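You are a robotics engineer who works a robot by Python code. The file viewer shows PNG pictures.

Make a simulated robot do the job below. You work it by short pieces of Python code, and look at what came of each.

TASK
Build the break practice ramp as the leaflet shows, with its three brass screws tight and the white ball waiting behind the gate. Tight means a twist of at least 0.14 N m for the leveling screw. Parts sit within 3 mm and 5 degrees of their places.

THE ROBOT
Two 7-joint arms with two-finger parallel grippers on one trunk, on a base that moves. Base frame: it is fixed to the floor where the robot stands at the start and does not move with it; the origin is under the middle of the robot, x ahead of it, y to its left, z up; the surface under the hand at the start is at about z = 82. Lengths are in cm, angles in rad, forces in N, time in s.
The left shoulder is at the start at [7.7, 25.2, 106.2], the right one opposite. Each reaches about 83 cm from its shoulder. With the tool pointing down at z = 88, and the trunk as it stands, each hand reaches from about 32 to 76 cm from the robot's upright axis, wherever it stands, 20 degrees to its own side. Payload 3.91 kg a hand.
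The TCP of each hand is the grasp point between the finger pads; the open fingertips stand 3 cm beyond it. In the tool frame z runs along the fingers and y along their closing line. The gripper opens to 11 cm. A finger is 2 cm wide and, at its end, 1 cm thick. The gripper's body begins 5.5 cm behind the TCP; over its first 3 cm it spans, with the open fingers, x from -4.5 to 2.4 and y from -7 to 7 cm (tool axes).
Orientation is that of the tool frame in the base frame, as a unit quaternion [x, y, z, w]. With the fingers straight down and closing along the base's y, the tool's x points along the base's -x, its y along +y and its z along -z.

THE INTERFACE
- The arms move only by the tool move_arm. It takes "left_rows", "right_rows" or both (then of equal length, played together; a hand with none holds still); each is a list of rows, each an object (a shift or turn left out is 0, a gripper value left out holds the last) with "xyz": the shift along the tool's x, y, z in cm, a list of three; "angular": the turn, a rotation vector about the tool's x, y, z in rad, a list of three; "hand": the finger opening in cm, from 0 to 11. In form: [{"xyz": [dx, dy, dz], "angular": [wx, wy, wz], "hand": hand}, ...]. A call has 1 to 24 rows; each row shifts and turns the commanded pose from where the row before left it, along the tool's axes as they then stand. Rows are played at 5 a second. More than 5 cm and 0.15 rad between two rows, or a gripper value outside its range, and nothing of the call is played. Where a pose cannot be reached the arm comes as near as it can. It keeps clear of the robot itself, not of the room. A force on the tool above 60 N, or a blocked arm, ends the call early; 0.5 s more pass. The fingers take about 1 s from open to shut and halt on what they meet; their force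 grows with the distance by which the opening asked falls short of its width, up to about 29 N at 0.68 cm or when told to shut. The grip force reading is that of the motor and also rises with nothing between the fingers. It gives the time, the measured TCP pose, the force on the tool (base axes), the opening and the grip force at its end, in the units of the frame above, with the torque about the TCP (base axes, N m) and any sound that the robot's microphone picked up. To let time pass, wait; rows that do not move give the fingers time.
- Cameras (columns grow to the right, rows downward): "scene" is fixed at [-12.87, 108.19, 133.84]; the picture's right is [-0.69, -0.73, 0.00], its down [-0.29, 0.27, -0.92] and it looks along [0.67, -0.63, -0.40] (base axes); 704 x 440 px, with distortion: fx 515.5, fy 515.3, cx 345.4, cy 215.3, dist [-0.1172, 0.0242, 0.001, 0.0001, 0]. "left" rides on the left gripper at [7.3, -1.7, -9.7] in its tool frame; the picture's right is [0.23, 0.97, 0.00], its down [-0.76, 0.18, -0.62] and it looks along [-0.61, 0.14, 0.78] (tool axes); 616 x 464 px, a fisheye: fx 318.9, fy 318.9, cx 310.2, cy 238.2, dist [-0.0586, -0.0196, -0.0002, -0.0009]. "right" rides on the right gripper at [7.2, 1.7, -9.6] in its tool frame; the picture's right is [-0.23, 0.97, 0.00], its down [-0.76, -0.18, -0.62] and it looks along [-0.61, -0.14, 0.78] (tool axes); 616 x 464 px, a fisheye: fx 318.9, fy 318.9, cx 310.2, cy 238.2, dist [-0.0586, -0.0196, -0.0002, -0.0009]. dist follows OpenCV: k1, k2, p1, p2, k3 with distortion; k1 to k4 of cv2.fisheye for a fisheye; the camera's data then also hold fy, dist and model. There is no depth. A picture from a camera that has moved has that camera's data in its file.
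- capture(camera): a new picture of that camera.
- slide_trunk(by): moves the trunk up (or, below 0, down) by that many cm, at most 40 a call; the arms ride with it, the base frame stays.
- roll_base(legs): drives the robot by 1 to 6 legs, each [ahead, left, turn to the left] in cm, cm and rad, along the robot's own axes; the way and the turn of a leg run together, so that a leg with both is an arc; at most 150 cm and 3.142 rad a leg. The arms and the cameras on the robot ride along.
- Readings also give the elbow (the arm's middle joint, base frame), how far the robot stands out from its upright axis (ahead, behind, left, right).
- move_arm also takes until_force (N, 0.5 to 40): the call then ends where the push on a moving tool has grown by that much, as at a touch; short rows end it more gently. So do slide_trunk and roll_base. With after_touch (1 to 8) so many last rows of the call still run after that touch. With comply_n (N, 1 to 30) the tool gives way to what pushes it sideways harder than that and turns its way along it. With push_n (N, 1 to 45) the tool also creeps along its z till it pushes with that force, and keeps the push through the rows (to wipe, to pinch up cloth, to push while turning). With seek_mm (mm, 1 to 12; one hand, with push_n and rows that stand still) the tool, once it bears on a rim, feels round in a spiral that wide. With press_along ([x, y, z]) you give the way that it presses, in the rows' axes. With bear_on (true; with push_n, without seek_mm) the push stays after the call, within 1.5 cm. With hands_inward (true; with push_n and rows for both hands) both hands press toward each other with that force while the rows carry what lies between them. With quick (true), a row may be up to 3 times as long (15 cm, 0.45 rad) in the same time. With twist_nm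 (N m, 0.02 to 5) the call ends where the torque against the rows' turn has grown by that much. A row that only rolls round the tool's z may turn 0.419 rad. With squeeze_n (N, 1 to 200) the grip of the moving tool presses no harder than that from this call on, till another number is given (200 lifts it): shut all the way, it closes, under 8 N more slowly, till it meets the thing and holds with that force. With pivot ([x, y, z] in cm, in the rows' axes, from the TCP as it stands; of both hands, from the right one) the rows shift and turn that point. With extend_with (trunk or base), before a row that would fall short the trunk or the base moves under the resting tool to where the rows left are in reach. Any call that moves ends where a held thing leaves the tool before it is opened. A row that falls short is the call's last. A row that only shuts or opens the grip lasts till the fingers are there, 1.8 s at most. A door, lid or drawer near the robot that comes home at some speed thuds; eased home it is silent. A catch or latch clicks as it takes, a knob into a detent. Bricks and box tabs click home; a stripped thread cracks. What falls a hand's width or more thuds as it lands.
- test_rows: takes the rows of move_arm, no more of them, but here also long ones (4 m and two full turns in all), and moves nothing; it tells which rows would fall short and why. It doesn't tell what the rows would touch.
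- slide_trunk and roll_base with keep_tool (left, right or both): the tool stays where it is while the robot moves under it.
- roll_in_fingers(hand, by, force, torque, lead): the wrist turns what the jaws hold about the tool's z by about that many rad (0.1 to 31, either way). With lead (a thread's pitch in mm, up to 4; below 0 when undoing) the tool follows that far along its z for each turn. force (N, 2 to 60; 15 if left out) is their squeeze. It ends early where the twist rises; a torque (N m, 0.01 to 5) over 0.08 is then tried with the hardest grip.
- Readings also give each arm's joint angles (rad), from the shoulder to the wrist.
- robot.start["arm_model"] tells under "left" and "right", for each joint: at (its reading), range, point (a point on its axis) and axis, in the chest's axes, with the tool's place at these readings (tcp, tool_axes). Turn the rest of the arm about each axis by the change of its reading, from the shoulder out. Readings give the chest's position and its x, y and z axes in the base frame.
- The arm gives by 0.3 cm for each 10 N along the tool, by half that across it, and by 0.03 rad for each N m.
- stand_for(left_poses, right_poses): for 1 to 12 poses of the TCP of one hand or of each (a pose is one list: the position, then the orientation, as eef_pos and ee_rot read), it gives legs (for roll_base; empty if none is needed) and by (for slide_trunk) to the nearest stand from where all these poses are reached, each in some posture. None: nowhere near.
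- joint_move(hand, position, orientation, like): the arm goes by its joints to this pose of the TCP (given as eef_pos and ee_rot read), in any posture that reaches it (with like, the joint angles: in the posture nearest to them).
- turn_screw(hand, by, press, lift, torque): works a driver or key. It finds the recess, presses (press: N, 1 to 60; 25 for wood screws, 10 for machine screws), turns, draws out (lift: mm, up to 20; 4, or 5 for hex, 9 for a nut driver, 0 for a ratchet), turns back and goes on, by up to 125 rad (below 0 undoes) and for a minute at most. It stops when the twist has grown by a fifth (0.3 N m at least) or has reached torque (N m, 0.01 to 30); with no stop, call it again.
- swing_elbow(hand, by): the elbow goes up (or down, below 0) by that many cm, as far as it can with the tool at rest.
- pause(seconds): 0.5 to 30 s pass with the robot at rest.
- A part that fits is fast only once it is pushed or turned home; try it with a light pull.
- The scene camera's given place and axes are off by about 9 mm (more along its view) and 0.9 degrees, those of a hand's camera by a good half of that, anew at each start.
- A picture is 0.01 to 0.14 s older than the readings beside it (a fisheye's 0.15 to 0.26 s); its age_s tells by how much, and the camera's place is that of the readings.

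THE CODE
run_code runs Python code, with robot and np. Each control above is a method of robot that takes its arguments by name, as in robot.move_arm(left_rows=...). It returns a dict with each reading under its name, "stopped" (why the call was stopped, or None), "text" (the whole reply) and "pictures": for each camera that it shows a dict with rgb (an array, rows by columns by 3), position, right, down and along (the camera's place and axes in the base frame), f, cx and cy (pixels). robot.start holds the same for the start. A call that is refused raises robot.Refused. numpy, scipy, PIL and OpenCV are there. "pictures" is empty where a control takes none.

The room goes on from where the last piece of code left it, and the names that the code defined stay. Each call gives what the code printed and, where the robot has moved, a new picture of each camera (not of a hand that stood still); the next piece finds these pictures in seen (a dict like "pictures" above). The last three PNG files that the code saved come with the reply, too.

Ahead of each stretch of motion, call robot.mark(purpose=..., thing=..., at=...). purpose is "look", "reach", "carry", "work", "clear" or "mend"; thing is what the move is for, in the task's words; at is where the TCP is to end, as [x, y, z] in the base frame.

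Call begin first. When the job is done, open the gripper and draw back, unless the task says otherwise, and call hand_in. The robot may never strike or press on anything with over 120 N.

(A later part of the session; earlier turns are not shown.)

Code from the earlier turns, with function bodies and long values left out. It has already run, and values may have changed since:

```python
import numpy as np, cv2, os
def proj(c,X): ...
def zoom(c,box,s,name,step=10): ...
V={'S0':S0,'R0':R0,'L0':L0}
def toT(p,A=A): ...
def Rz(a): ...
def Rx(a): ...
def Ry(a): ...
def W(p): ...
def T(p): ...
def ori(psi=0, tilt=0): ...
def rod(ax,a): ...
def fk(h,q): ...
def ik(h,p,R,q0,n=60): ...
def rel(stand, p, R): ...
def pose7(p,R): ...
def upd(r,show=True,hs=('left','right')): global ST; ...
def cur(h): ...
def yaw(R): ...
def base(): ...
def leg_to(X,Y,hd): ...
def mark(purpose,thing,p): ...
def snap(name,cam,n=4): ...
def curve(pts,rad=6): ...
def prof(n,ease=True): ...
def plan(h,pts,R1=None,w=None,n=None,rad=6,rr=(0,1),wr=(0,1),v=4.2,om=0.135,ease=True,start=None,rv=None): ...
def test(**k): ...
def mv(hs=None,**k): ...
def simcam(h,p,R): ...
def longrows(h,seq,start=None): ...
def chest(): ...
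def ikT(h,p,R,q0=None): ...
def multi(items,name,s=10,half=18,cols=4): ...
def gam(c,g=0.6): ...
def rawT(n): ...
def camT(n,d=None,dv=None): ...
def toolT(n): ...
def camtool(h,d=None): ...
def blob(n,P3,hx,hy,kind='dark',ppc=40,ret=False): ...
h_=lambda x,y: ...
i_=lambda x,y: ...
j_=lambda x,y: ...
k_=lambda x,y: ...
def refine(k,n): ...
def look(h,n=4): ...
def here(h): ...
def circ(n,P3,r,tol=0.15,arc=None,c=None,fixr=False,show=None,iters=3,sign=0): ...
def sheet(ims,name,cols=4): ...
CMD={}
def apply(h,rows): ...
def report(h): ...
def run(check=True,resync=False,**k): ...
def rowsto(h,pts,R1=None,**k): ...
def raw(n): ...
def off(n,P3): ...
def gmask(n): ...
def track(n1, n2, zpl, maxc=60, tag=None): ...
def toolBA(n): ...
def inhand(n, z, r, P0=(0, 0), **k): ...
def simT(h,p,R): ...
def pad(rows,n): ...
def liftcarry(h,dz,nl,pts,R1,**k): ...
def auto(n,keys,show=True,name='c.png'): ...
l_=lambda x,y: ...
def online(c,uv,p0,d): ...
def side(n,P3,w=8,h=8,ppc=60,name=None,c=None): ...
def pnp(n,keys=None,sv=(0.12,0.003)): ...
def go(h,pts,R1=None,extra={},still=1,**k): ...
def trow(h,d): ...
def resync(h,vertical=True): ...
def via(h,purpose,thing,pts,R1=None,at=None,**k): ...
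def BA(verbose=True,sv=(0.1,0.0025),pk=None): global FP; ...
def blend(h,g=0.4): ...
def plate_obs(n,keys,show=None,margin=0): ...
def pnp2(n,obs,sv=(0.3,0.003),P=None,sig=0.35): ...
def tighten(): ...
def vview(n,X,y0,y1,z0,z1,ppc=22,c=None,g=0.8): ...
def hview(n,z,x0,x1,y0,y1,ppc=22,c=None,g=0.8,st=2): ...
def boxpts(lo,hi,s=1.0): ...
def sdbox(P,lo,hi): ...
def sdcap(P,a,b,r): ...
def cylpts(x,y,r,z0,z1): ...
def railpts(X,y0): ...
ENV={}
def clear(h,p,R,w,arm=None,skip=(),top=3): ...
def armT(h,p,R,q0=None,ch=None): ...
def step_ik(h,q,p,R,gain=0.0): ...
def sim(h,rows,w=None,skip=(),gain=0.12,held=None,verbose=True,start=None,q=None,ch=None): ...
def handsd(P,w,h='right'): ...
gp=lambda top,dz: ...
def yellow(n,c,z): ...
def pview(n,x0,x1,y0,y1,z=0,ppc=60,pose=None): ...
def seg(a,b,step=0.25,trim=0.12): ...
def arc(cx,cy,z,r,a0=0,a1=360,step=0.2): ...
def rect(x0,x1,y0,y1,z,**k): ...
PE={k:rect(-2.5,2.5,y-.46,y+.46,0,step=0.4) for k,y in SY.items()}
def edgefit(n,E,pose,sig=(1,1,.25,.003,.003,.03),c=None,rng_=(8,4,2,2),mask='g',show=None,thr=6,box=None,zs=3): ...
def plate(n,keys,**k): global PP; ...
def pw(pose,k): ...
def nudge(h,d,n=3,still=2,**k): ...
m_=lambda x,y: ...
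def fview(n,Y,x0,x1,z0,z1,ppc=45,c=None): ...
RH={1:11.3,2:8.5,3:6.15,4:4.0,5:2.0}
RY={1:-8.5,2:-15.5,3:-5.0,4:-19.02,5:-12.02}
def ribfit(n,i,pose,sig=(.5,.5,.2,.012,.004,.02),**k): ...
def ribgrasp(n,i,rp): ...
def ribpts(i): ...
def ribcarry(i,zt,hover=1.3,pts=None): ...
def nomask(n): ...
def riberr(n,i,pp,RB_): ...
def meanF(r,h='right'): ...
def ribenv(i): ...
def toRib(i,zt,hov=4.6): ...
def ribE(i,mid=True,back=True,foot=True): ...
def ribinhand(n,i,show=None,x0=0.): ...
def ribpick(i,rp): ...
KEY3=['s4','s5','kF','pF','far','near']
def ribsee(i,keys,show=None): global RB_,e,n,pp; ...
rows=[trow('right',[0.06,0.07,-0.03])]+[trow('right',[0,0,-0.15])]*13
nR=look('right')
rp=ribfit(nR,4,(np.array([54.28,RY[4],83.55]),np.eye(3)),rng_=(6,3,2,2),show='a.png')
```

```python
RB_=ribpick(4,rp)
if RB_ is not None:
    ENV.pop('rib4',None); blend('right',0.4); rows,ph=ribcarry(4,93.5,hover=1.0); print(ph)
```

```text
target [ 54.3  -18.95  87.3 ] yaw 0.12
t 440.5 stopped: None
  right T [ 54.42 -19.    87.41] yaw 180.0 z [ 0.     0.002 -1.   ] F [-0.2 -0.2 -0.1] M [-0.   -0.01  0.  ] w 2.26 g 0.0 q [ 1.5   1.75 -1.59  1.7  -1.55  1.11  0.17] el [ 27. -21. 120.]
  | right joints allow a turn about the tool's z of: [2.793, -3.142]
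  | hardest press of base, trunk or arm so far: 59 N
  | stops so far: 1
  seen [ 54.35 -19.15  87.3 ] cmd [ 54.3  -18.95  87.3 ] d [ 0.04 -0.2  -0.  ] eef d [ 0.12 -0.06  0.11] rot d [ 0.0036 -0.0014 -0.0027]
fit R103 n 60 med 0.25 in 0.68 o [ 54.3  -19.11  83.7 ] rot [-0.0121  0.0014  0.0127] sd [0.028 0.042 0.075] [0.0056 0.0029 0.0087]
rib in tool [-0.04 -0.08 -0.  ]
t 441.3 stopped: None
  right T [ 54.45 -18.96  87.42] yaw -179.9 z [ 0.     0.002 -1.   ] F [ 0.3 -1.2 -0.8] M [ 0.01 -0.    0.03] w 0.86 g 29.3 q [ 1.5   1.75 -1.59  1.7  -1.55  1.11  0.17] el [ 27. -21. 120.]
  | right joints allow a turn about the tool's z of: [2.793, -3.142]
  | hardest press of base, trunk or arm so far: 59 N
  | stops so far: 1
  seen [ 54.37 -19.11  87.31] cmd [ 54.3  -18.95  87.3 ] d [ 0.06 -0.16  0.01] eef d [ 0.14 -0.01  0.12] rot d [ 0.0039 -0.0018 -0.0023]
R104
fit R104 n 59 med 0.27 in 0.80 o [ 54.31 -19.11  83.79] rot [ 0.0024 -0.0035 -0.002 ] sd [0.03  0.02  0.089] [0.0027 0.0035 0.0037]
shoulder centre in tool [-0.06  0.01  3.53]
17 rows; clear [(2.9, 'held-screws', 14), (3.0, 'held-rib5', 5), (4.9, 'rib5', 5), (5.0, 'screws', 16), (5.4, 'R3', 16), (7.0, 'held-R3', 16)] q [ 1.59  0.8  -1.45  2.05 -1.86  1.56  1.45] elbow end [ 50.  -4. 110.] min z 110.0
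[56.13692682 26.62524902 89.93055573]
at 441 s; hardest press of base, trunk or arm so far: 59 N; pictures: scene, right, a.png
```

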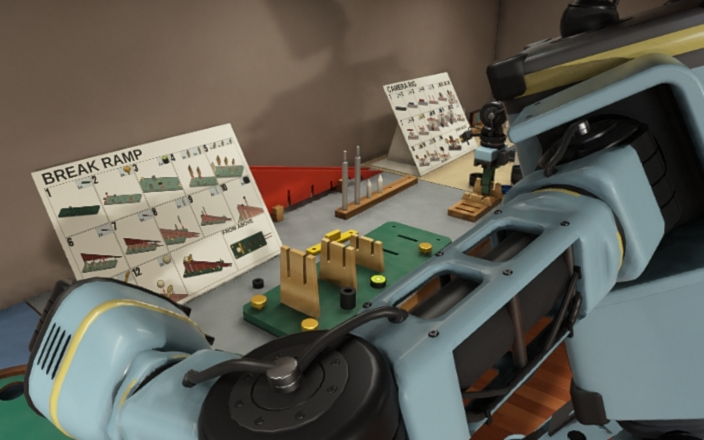

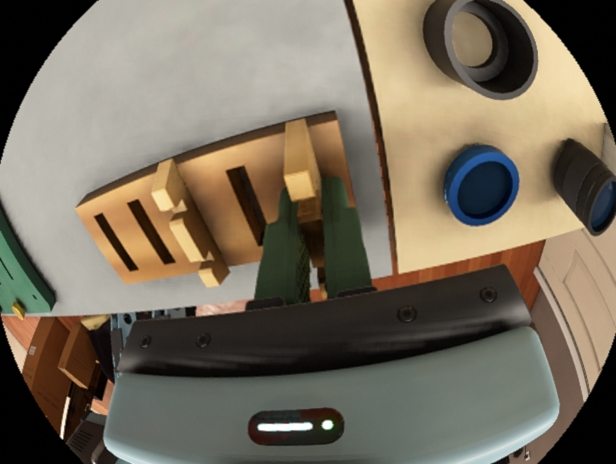

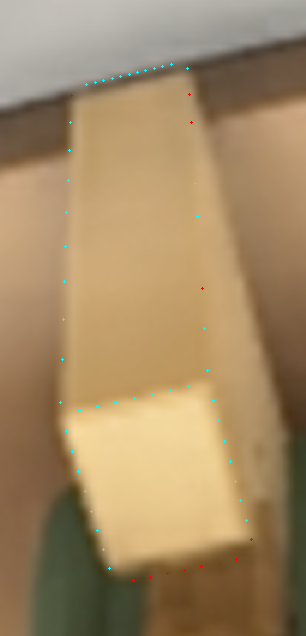

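```python
mark('carry','rib 4',ph-[0,0,2.4]); r=run(right_rows=rows)
KEY4=['s5','pF','pN','far','near','right','kF']
n=look('right'); RB_=ribinhand(n,4,'a.png',RB_[0]); pp=plate(n,KEY4,show='b.png'); e=riberr(n,4,pp,RB_)
```

```text
t 445.4 stopped: None
  right T [56.09 26.75 90.07] yaw -179.1 z [ 0.002 -0.004 -1.   ] F [0.6 0.6 0.8] M [-0.04 -0.    0.  ] w 0.86 g 29.2 q [ 1.62  0.8  -1.48  2.07 -1.84  1.56  1.46] el [ 50.  -4. 111.]
  | right joints allow a turn about the tool's z of: [1.571, -4.538]
  | hardest press of base, trunk or arm so far: 59 N
  | stops so far: 1
  seen [55.99 26.49 89.91] cmd [56.14 26.63 89.93] d [-0.15 -0.14 -0.02] eef d [-0.05  0.13  0.14] rot d [-0.004  -0.0025 -0.0019]
fit R105 n 61 med 0.26 in 0.82 o [55.79 26.49 86.14] rot [-0.0053  0.0006  0.0171] sd [0.033 0.019 0.095] [0.0026 0.0036 0.0037]
shoulder centre in tool [-0.21 -0.02  3.76]
fit R105 n 155 med 0.22 in 0.91 o [55.7  53.93 83.81] rot [-0.0034 -0.0043  0.016 ] sd [0.032 0.015 0.036] [0.0013 0.002  0.001 ]
slot - tab [ 0.35 -0.05 -0.84] yaw diff -0.09 tilt [-1.8e-03 -6.0e-04 -1.0e+00]
at 445 s; hardest press of base, trunk or arm so far: 59 N; pictures: scene, right, a.png, b.png
```

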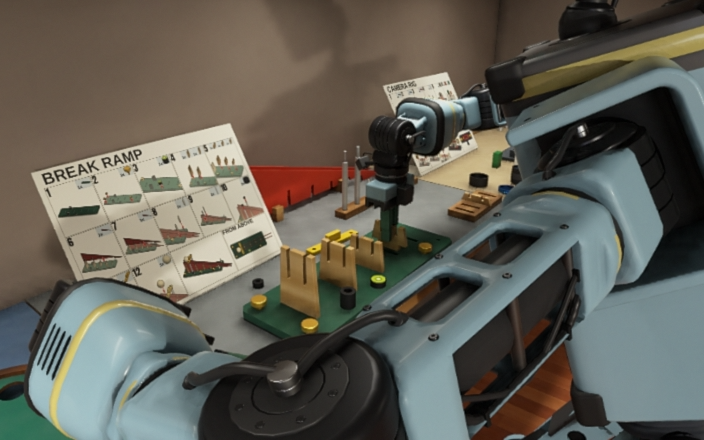

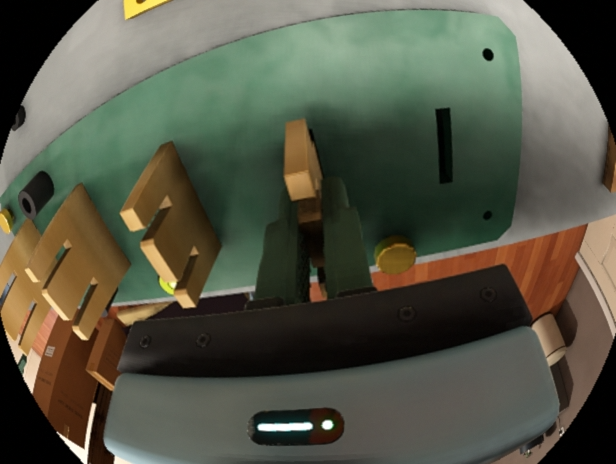

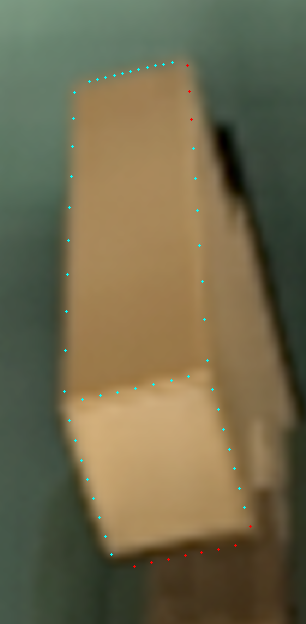

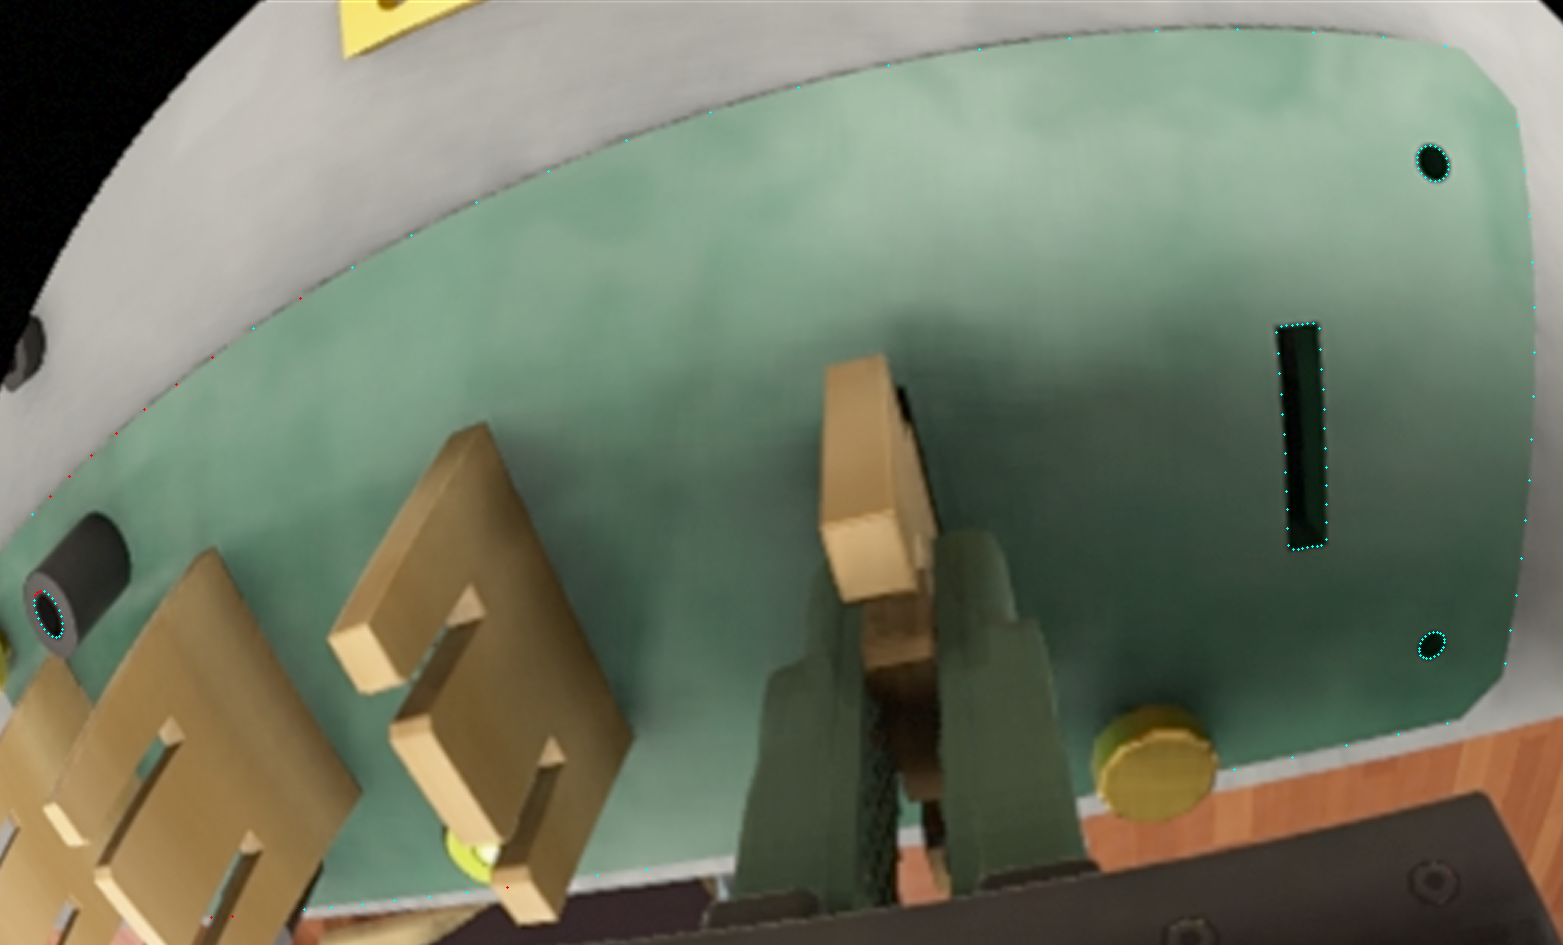

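```python
a=V['R104']['rgb'] if isinstance(V['R104'],dict) else None
from PIL import Image
ims=[np.array(Image.fromarray(V[k]['rgb'][110:250,270:340]).resize((490,980),Image.BICUBIC)) for k in('R104','R105')]
Image.fromarray(np.hstack(ims)).save('a.png')
```

```text
at 445 s; hardest press of base, trunk or arm so far: 59 N; pictures: a.png
```

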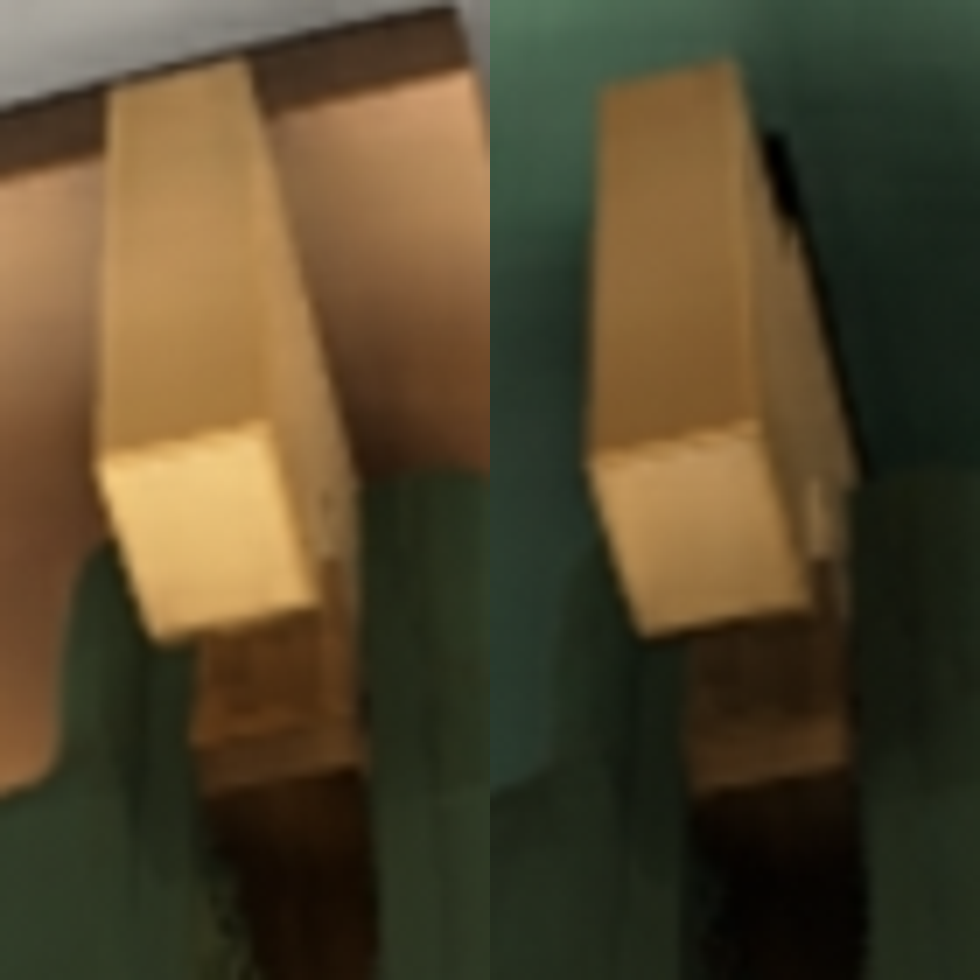

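```python
nudge('right',[0.30,-0.04,-0.8]); KEY4=['s5','pF','pN','far','near','right']; ribsee(4,KEY4)
```

```text
t 446.5 stopped: None
  right T [56.42 26.73 88.99] yaw -179.1 z [ 0.002 -0.004 -1.   ] F [ 1.2 -0.5  0.4] M [0.03 0.01 0.01] w 0.86 g 28.8 q [ 1.6   0.8  -1.48  2.05 -1.86  1.54  1.45] el [ 50.  -4. 110.]
  | right joints allow a turn about the tool's z of: [1.571, -4.538]
  | hardest press of base, trunk or arm so far: 59 N
  | stops so far: 1
  seen [56.24 26.6  89.01] cmd [56.44 26.59 89.13] d [-0.19  0.01 -0.12] eef d [-0.02  0.15 -0.14] rot d [-0.0049 -0.0004 -0.0005]
fit R106 n 61 med 0.24 in 0.80 o [56.02 26.6  85.22] rot [-0.0065  0.0029  0.0189] sd [0.032 0.019 0.089] [0.0026 0.0035 0.0037]
shoulder centre in tool [-0.23 -0.03  3.79]
fit R106 n 122 med 0.13 in 0.93 o [55.73 54.1  83.97] rot [0.001  0.0009 0.0146] sd [0.032 0.018 0.066] [0.0017 0.0023 0.001 ]
slot - tab [0.12 0.01 0.12] yaw diff -0.26 tilt [ 0.0012 -0.0059 -1.    ]
at 447 s; hardest press of base, trunk or arm so far: 59 N; pictures: scene, right
```

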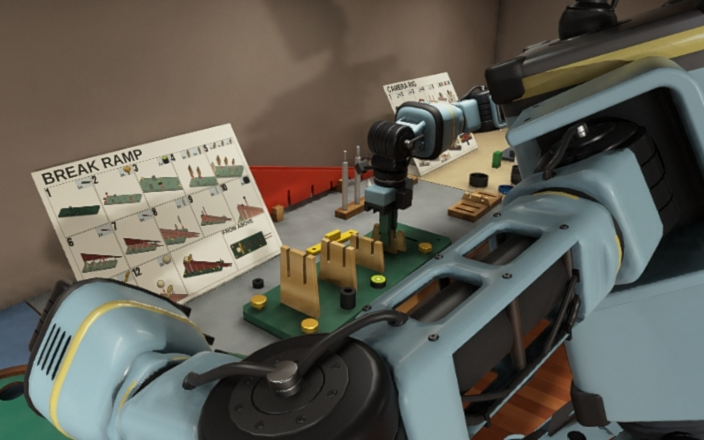

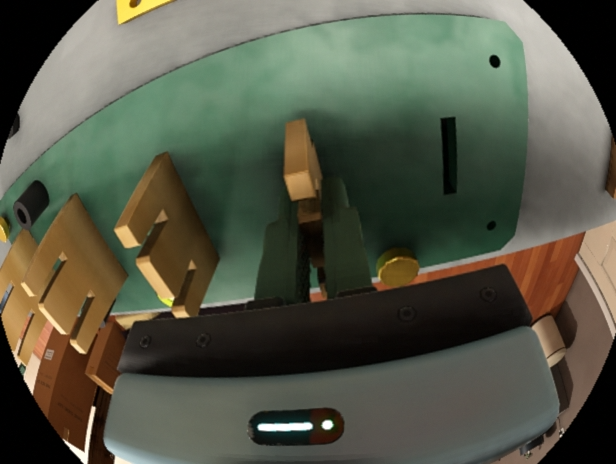

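```python
rows=[trow('right',[0.09,0.01,-0.03])]+[trow('right',[0,0,-0.15])]*14
r=run(right_rows=rows,until_force=8,check=False); ribsee(4,KEY4)
```

```text
t 448.2 stopped: stopped in row 6 (right hand): the force on the tool changed by as much as was asked; the commanded pose now lies on the row's line, as far along as the tool got
  right T [56.58 26.62 88.98] yaw -179.0 z [ 0.008 -0.001 -1.   ] F [-0.8  0.1  0.2] M [ 0.02 -0.   -0.01] w 0.86 g 29.0 q [ 1.6   0.8  -1.48  2.05 -1.87  1.53  1.44] el [ 50.  -4. 110.]
  | right joints allow a turn about the tool's z of: [1.571, -4.363]
  | hardest press of base, trunk or arm so far: 59 N
  | stops so far: 1
  | stopped in row 6 (right hand): the force on the tool changed by as much as was asked; the commanded pose now lies on the row's line, as far along as the tool got
  seen [56.51 26.72 88.9 ] cmd [56.53 26.6  87.  ] d [-0.02  0.12  1.9 ] eef d [0.05 0.02 1.98] rot d [ 0.0004 -0.008  -0.0014]
fit R107 n 61 med 0.29 in 0.82 o [56.31 26.74 85.1 ] rot [-0.0012 -0.0044  0.018 ] sd [0.031 0.019 0.089] [0.0026 0.0035 0.0037]
shoulder centre in tool [-0.23 -0.03  3.8 ]
fit R107 n 119 med 0.16 in 0.93 o [55.85 54.23 83.99] rot [0.0008 0.0001 0.0117] sd [0.032 0.018 0.081] [0.002  0.0023 0.001 ]
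slot - tab [-0.14 -0.01  0.27] yaw diff -0.37 tilt [ 8.1e-03 -5.0e-04 -1.0e+00]
at 448 s; hardest press of base, trunk or arm so far: 59 N; pictures: scene
```

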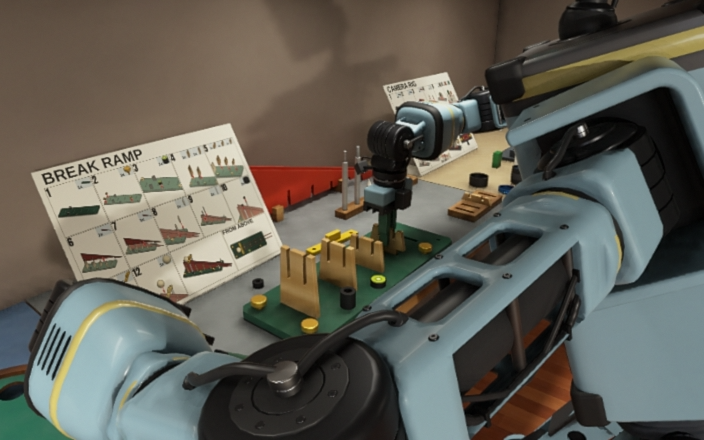

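```python
nudge('right',[-0.09,0.0,0.0],n=1,still=2); ribsee(4,KEY4)
if abs(e[0])<0.09 and abs(e[1])<0.08:
    rows=[trow('right',[0.4*e[0],0.4*e[1],-0.08])]+[trow('right',[0,0,-0.15])]*13
    r=run(right_rows=rows,until_force=8,check=False); ribsee(4,KEY4)
```

```text
t 448.8 stopped: None
  right T [56.61 26.55 89.02] yaw -178.9 z [ 0.001 -0.008 -1.   ] F [-0.6  0.2  0. ] M [0.   0.02 0.  ] w 0.86 g 28.8 q [ 1.6   0.8  -1.48  2.04 -1.86  1.54  1.44] el [ 50.  -4. 110.]
  | right joints allow a turn about the tool's z of: [1.571, -4.538]
  | hardest press of base, trunk or arm so far: 59 N
  | stops so far: 1
  seen [56.4  26.58 89.05] cmd [56.45 26.67 88.94] d [-0.06 -0.09  0.11] eef d [ 0.15 -0.11  0.08] rot d [-0.0051  0.     -0.0001]
fit R108 n 61 med 0.25 in 0.79 o [56.17 26.58 85.27] rot [-0.0066  0.0035  0.0192] sd [0.033 0.019 0.095] [0.0026 0.0035 0.0037]
shoulder centre in tool [-0.23 -0.03  3.79]
fit R108 n 119 med 0.24 in 0.93 o [55.77 54.15 84.09] rot [-0.0002  0.0009  0.0136] sd [0.036 0.018 0.081] [0.002  0.0023 0.0011]
slot - tab [-0.02  0.08  0.23] yaw diff -0.33 tilt [ 8.e-04 -5.e-03 -1.e+00]
at 449 s; hardest press of base, trunk or arm so far: 59 N; pictures: scene
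```

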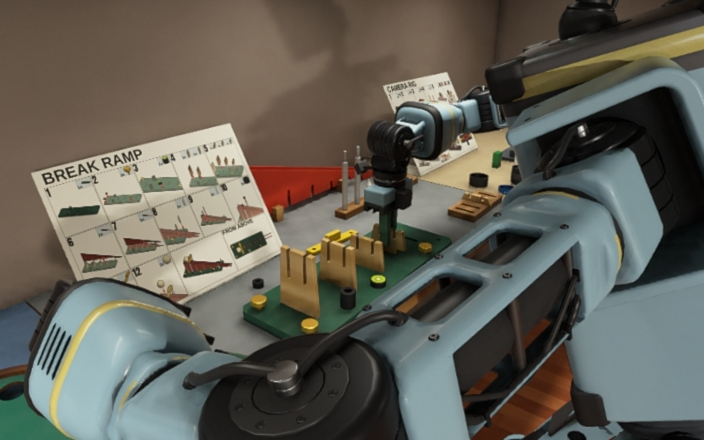

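```python
rows=[trow('right',[-0.01,0.04,-0.08])]+[trow('right',[0,0,-0.15])]*13
r=run(right_rows=rows,until_force=8,check=False); ribsee(4,KEY4)
```

```text
t 450.1 stopped: stopped in row 4 (right hand): the force on the tool changed by as much as was asked; the commanded pose now lies on the row's line, as far along as the tool got
  right T [56.6  26.6  89.02] yaw -178.7 z [ 0.004 -0.006 -1.   ] F [ 0.2 -0.7  0.6] M [-0.01  0.   -0.01] w 0.86 g 28.7 q [ 1.6   0.8  -1.48  2.04 -1.87  1.54  1.44] el [ 50.  -3. 110.]
  | right joints allow a turn about the tool's z of: [1.571, -4.538]
  | hardest press of base, trunk or arm so far: 59 N
  | stops so far: 1
  | stopped in row 4 (right hand): the force on the tool changed by as much as was asked; the commanded pose now lies on the row's line, as far along as the tool got
  seen [56.4  26.62 89.05] cmd [56.44 26.71 86.91] d [-0.05 -0.09  2.14] eef d [ 0.16 -0.11  2.11] rot d [-0.0045 -0.0004  0.0003]
fit R109 n 61 med 0.24 in 0.77 o [56.18 26.63 85.27] rot [-0.006   0.0029  0.0197] sd [0.033 0.019 0.094] [0.0026 0.0035 0.0037]
shoulder centre in tool [-0.22 -0.03  3.78]
fit R109 n 119 med 0.14 in 0.94 o [55.78 54.17 84.1 ] rot [0.0003 0.0006 0.0135] sd [0.033 0.018 0.081] [0.002  0.0023 0.001 ]
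slot - tab [-0.03  0.05  0.23] yaw diff -0.36 tilt [ 0.001  -0.0048 -1.    ]
at 450 s; hardest press of base, trunk or arm so far: 59 N; pictures: scene
```

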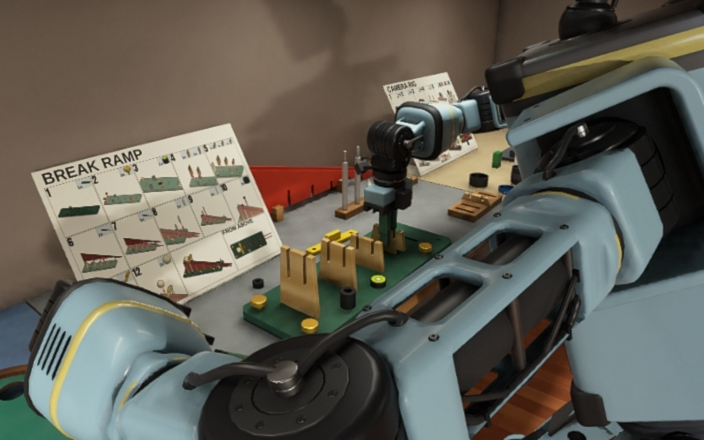

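```python
def overlay(n,segs,box,s,name,g=.55,c=None):
    c=raw(n) if c is None else c;im=zoom(gam(V[n],g),box,s,None,0).copy()
    for P,col in segs:
        for u in proj(c,np.array(P)[:,:3]):cv2.circle(im,(int(round((u[0]-box[0])*s)),int(round((u[1]-box[1])*s))),1,col,-1)
    if name:Image.fromarray(im).save(name)
    return im
def tabsegs(n,i,pp,RB):
    p,R=toolT(n);T_=rect(-2.5,2.5,-.45,.45,0,step=.1)[:,:3];tab=p+(RB+[0,0,1.4]+T_)@R.T
    sl=pp[0]+PE['s%d'%i][:,:3]@pp[1].T
    return [(tab,(255,0,0)),(sl,(0,255,255))]
ims=[]
for k in('R105','R106','R107','R109'):
    ims.append(zoom(gam(V[k],.5),(290,112,330,190),10,None,0))
Image.fromarray(np.hstack(ims)).save('a.png')
overlay('R109',tabsegs('R109',4,pp,RB_),(270,110,350,230),8,'b.png')
pp2=plate('R109',['s5','pF','pN','far','near','right'],show='c.png')
```

```text
fit R109 n 119 med 0.14 in 0.94 o [55.78 54.17 84.1 ] rot [0.0003 0.0006 0.0135] sd [0.033 0.018 0.081] [0.002  0.0023 0.001 ]
at 450 s; hardest press of base, trunk or arm so far: 59 N; pictures: a.png, b.png, c.png
```

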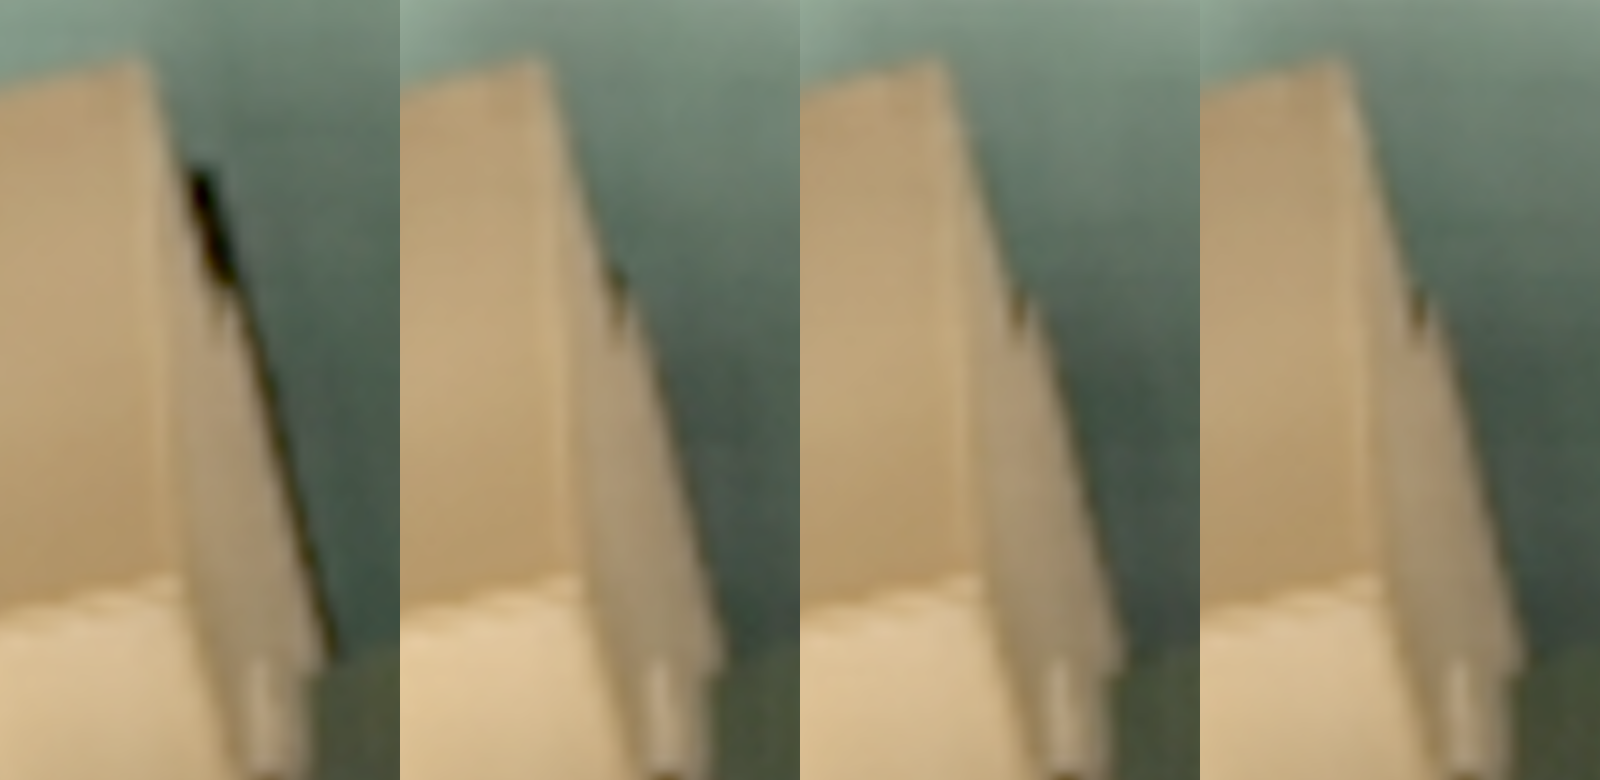

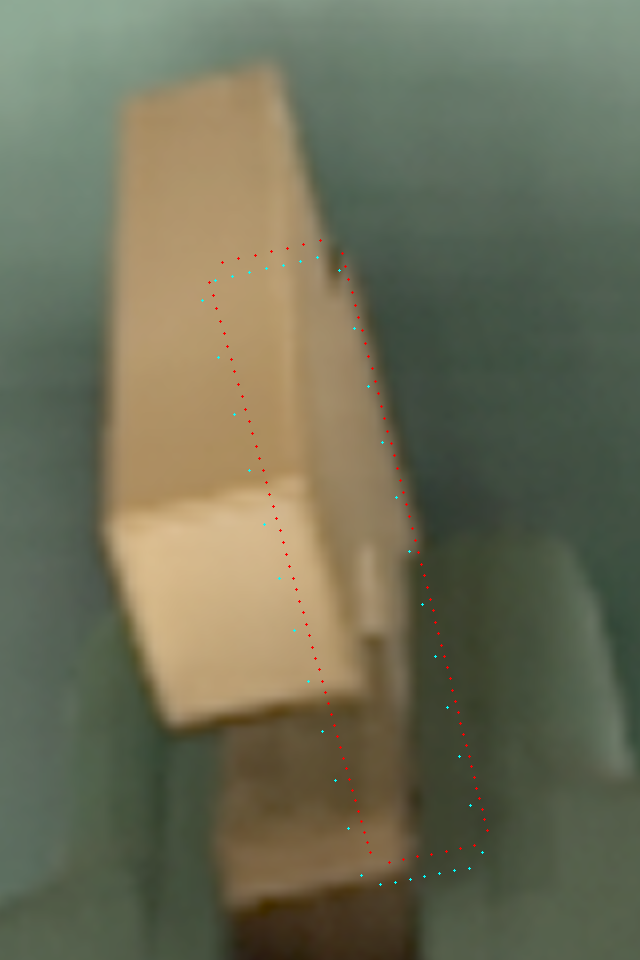

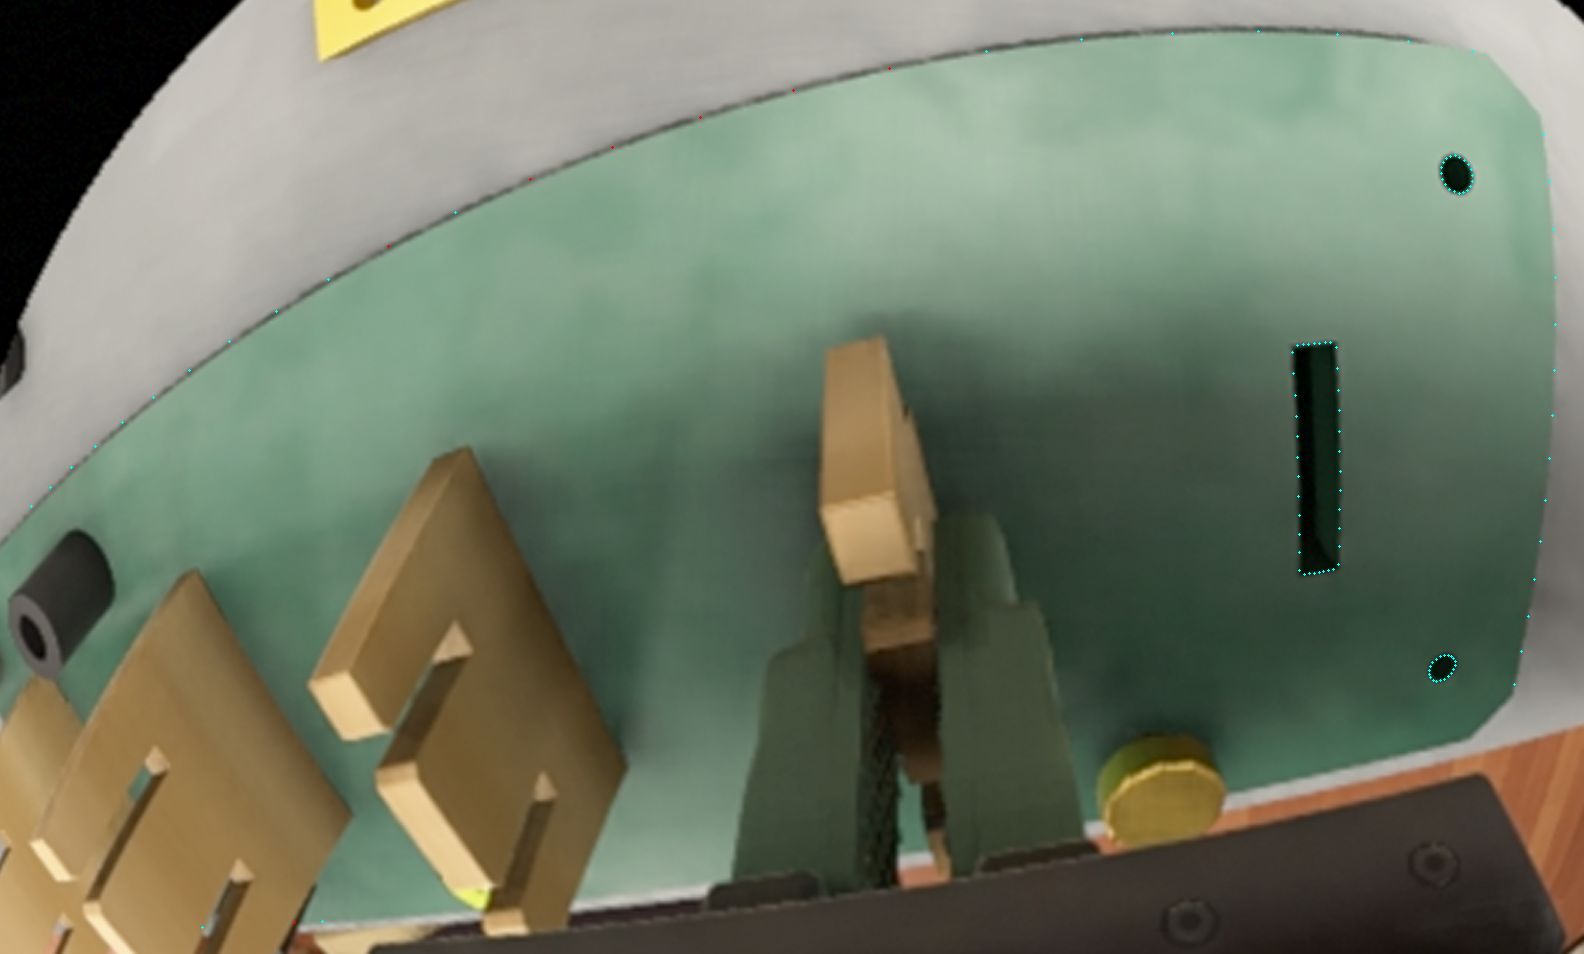

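```python
rows=[trow('right',[-0.07,0.07,0.0]),trow('right',[0,0,-0.06])]+[trow('right',[0,0,-0.15])]*13
r=run(right_rows=rows,until_force=8,check=False); ribsee(4,KEY4)
overlay(n,tabsegs(n,4,pp,RB_),(270,110,350,230),8,'b.png');
```

```text
t 453.5 stopped: stopped in row 14 (right hand): the force on the tool changed by as much as was asked; the commanded pose now lies on the row's line, as far along as the tool got
  right T [56.38 26.78 87.62] yaw -178.9 z [ 0.001 -0.008 -1.   ] F [ 0.4 -0.4 -0.1] M [ 0.06 -0.01 -0.02] w 0.86 g 28.5 q [ 1.57  0.79 -1.49  2.03 -1.89  1.52  1.44] el [ 50.  -3. 109.]
  | right joints allow a turn about the tool's z of: [1.571, -4.538]
  | hardest press of base, trunk or arm so far: 59 N
  | stops so far: 1
  | stopped in row 14 (right hand): the force on the tool changed by as much as was asked; the commanded pose now lies on the row's line, as far along as the tool got
  seen [56.21 26.5  87.65] cmd [56.43 26.68 87.03] d [-0.21 -0.18  0.63] eef d [-0.05  0.1   0.59] rot d [-0.0059 -0.0011 -0.0011]
fit R110 n 61 med 0.25 in 0.80 o [56.03 26.49 83.92] rot [-0.0073  0.0011  0.018 ] sd [0.032 0.019 0.092] [0.0026 0.0035 0.0037]
shoulder centre in tool [-0.19 -0.02  3.74]
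fit R110 n 115 med 0.14 in 0.94 o [55.75 53.97 84.04] rot [-0.0004  0.0004  0.0122] sd [0.034 0.019 0.099] [0.0024 0.0022 0.0011]
slot - tab [ 0.05 -0.    1.54] yaw diff -0.36 tilt [ 0.0014 -0.0055 -1.    ]
at 454 s; hardest press of base, trunk or arm so far: 59 N; pictures: scene, right, b.png
```

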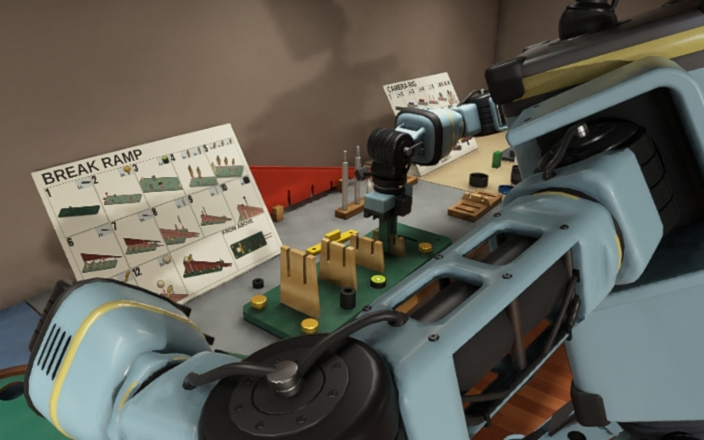

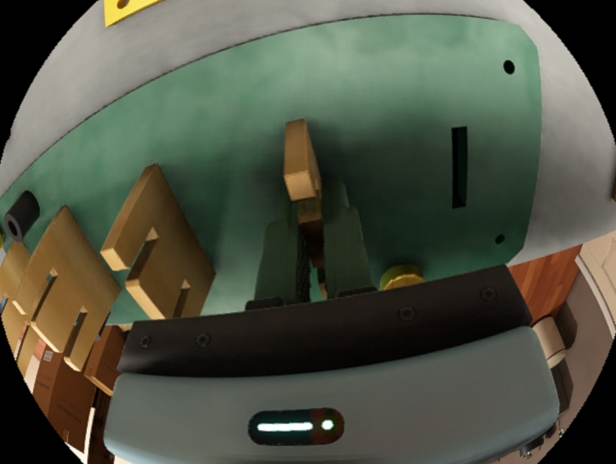

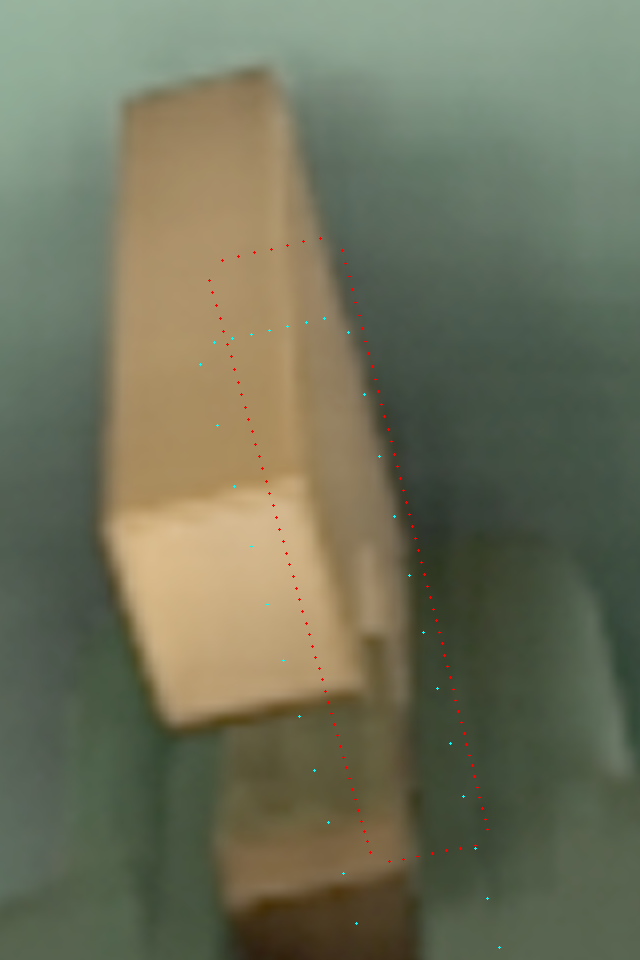

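```python
mark('clear','rib 4',CMD['right'][0]+[0,0,5])
run(right_rows=[{'hand':2.4}],check=False); ribenv(4)
toRib(5,93.5,hov=4.8)
nR=look('right'); rp=ribfit(nR,5,(np.array([54.28,RY[5],83.6]),np.eye(3)),rng_=(6,3,2,2),show='a.png',zs=6)
```

```text
t 454.1 stopped: None
  right T [56.41 26.82 87.63] yaw -179.0 z [ 0.002 -0.004 -1.   ] F [ 0.7 -0.6 -0.3] M [-0.    0.04  0.02] w 2.43 g 0.0 q [ 1.57  0.79 -1.49  2.03 -1.9   1.52  1.44] el [ 50.  -3. 109.]
  | right joints allow a turn about the tool's z of: [1.571, -4.538]
  | hardest press of base, trunk or arm so far: 59 N
  | stops so far: 1
  seen [56.25 26.52 87.66] cmd [56.3  26.64 87.64] d [-0.04 -0.12  0.02] eef d [ 0.12  0.18 -0.01] rot d [-0.0059 -0.0014 -0.001 ]
13 rows; clear [(0.7, 'R4', 0), (1.9, 'rib5', 12), (4.2, 'R3', 0), (4.7, 'screws', 0), (9.6, 'R2', 0), (10.1, 'vialp', 0)] q [ 1.53  1.77 -1.5   1.93 -1.62  1.23  0.41] elbow end [ 27. -21. 120.] min z 110.0
t 457.4 stopped: None
  right T [ 54.1  -12.16  90.57] yaw 180.0 z [ 0.004 -0.004 -1.   ] F [ 0.   0.  -0.4] M [-0.01  0.03 -0.01] w 2.43 g 0.0 q [ 1.5   1.77 -1.48  1.94 -1.62  1.22  0.4 ] el [ 27. -21. 120.]
  | right joints allow a turn about the tool's z of: [2.443, -3.316]
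  | hardest press of base, trunk or arm so far: 59 N
  | stops so far: 1
  seen [ 54.09 -12.14  90.34] cmd [ 54.28 -12.02  90.35] d [-0.19 -0.12 -0.01] eef d [-0.18 -0.14  0.22] rot d [-0.0014 -0.0026  0.0016]
fit R111 n 106 med 0.25 in 0.80 o [ 54.2  -11.95  83.57] rot [-0.0007  0.0017  0.0076] sd [0.036 0.021 0.066] [0.0089 0.0039 0.003 ]
at 457 s; hardest press of base, trunk or arm so far: 59 N; pictures: scene, right, a.png
```

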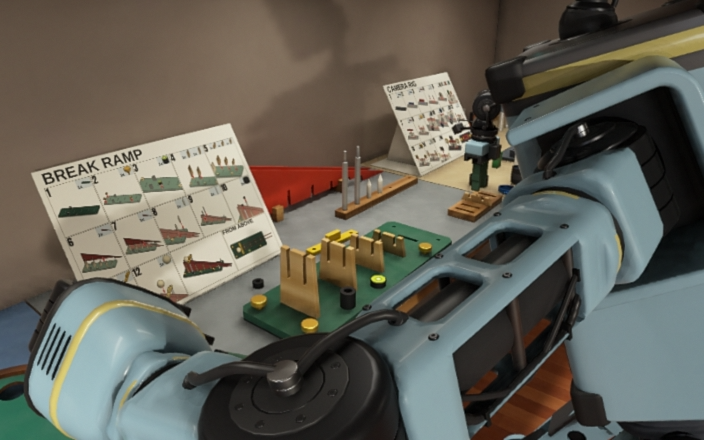

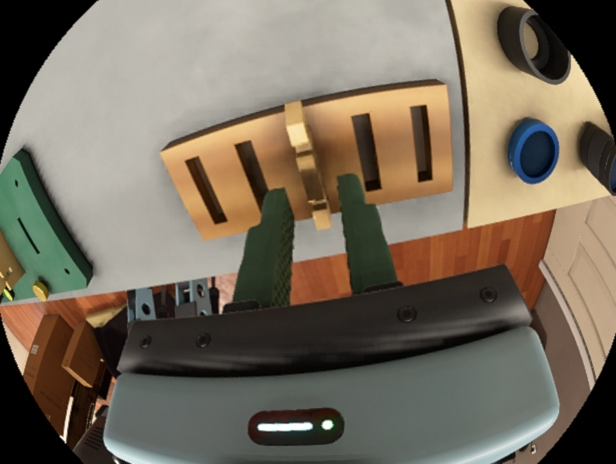

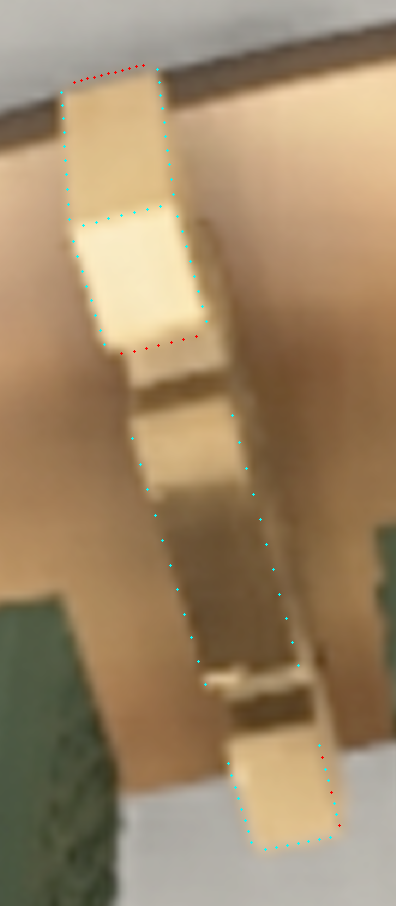

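```python
for H in (1.7,1.8,1.9,2.0):
    RH[5]=H; rp=ribfit(nR,5,(np.array([54.2,-11.95,85.57-H]),np.eye(3)),rng_=(3,2,2))
RH[5]=2.0; rp=ribfit(nR,5,(np.array([54.2,-11.95,83.57]),np.eye(3)),rng_=(3,2,2))
RB_=ribpick(5,rp)
```

```text
fit R111 n 108 med 0.25 in 0.88 o [ 54.17 -11.95  83.83] rot [-0.0025  0.0021  0.0069] sd [0.025 0.019 0.056] [0.0095 0.0038 0.0029]
fit R111 n 106 med 0.24 in 0.83 o [ 54.14 -11.94  83.69] rot [-0.0006  0.0019  0.0076] sd [0.025 0.019 0.054] [0.0094 0.0039 0.0029]
fit R111 n 106 med 0.24 in 0.81 o [ 54.11 -11.93  83.55] rot [0.0019 0.0015 0.0079] sd [0.026 0.02  0.055] [0.0094 0.0039 0.0029]
fit R111 n 106 med 0.24 in 0.81 o [ 54.2  -11.95  83.57] rot [-0.0007  0.0019  0.0079] sd [0.036 0.021 0.067] [0.0089 0.0039 0.003 ]
fit R111 n 106 med 0.24 in 0.81 o [ 54.2  -11.95  83.57] rot [-0.0007  0.0019  0.0079] sd [0.036 0.021 0.067] [0.0089 0.0039 0.003 ]
target [ 54.21 -11.96  87.08] yaw 0.15
t 458.3 stopped: None
  right T [ 54.46 -11.92  87.17] yaw -179.9 z [-0.002  0.002 -1.   ] F [ 0.4 -0.2  0. ] M [-0.01 -0.02 -0.03] w 2.24 g 0.0 q [ 1.46  1.72 -1.53  1.9  -1.64  1.13  0.42] el [ 28. -20. 119.]
  | right joints allow a turn about the tool's z of: [2.443, -3.316]
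  | hardest press of base, trunk or arm so far: 59 N
  | stops so far: 1
  seen [ 54.14 -11.96  86.99] cmd [ 54.21 -11.96  87.08] d [-0.06 -0.   -0.09] eef d [0.25 0.04 0.09] rot d [ 0.0055  0.0046 -0.0009]
fit R112 n 61 med 0.13 in 0.89 o [ 54.06 -11.91  83.57] rot [-0.0028  0.0015  0.0068] sd [0.035 0.037 0.1  ] [0.0077 0.0029 0.008 ]
rib in tool [-0.08 -0.06  0.02]
t 459.3 stopped: None
  right T [ 54.46 -11.92  87.18] yaw -179.9 z [-0.002  0.002 -1.   ] F [ 0.3 -0.5 -0.6] M [-0.01  0.    0.01] w 0.84 g 29.4 q [ 1.46  1.72 -1.53  1.9  -1.64  1.13  0.42] el [ 28. -20. 119.]
  | right joints allow a turn about the tool's z of: [2.443, -3.316]
  | hardest press of base, trunk or arm so far: 59 N
  | stops so far: 1
  seen [ 54.15 -11.97  86.99] cmd [ 54.21 -11.96  87.08] d [-0.06 -0.01 -0.09] eef d [0.25 0.04 0.1 ] rot d [ 0.0053  0.0044 -0.0009]
R113
fit R113 n 61 med 0.18 in 0.82 o [ 54.09 -11.93  83.62] rot [0.0047 0.0038 0.0019] sd [0.035 0.019 0.103] [0.0029 0.0038 0.0036]
shoulder centre in tool [-0.04 -0.02  3.38]
at 459 s; hardest press of base, trunk or arm so far: 59 N; pictures: scene, right, a.png
```

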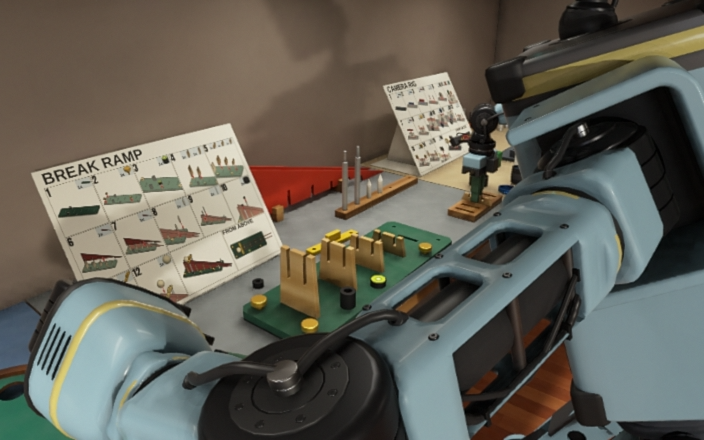

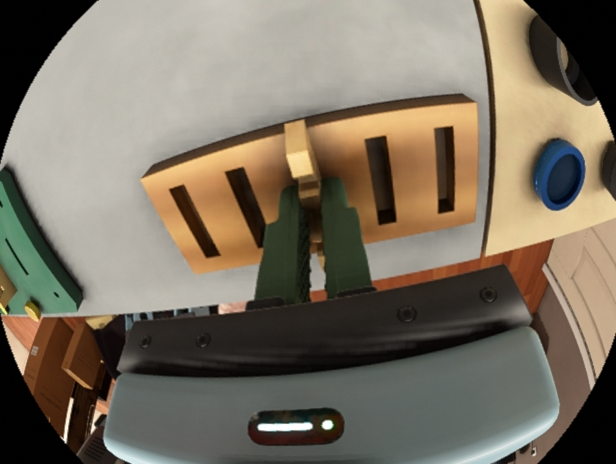

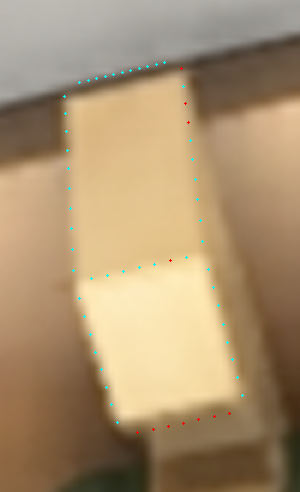

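```python
n='R113'
s0=PE['s1'].copy()
ER=np.vstack([s0+np.r_[0,y,0,np.zeros(s0.shape[1]-3)] for y in(-7,-3.5,3.5,7)])
ro,rR=edgefit(n,ER,(np.array([54.1,-11.93,83.58]),np.eye(3)),rng_=(6,3,2,2),show='a.png',zs=4)
p,R=toolT(n);RB5=R.T@(ro-p);print('shoulder from rack slots',RB5.round(2))
ENV.pop('rib5',None); blend('right',0.4); rows,ph=ribcarry(5,92.5,hover=1.0); print(ph)
```

```text
fit R113 n 130 med 0.53 in 0.55 o [ 54.17 -11.95  83.79] rot [-0.0001  0.0013  0.0108] sd [0.012 0.012 0.02 ] [0.0027 0.0029 0.0019]
shoulder from rack slots [0.04 0.   3.2 ]
12 rows; clear [(3.1, 'held-screws', 11), (5.0, 'screws', 11), (5.8, 'R4', 11), (7.0, 'held-R4', 11), (8.1, 'held-gate', 11), (9.9, 'R3', 11)] q [ 1.54  1.05 -1.41  2.14 -1.84  1.52  1.29] elbow end [ 46. -10. 111.] min z 111.0
[56.29312371 18.62677601 89.72489921]
at 459 s; hardest press of base, trunk or arm so far: 59 N; pictures: a.png
```

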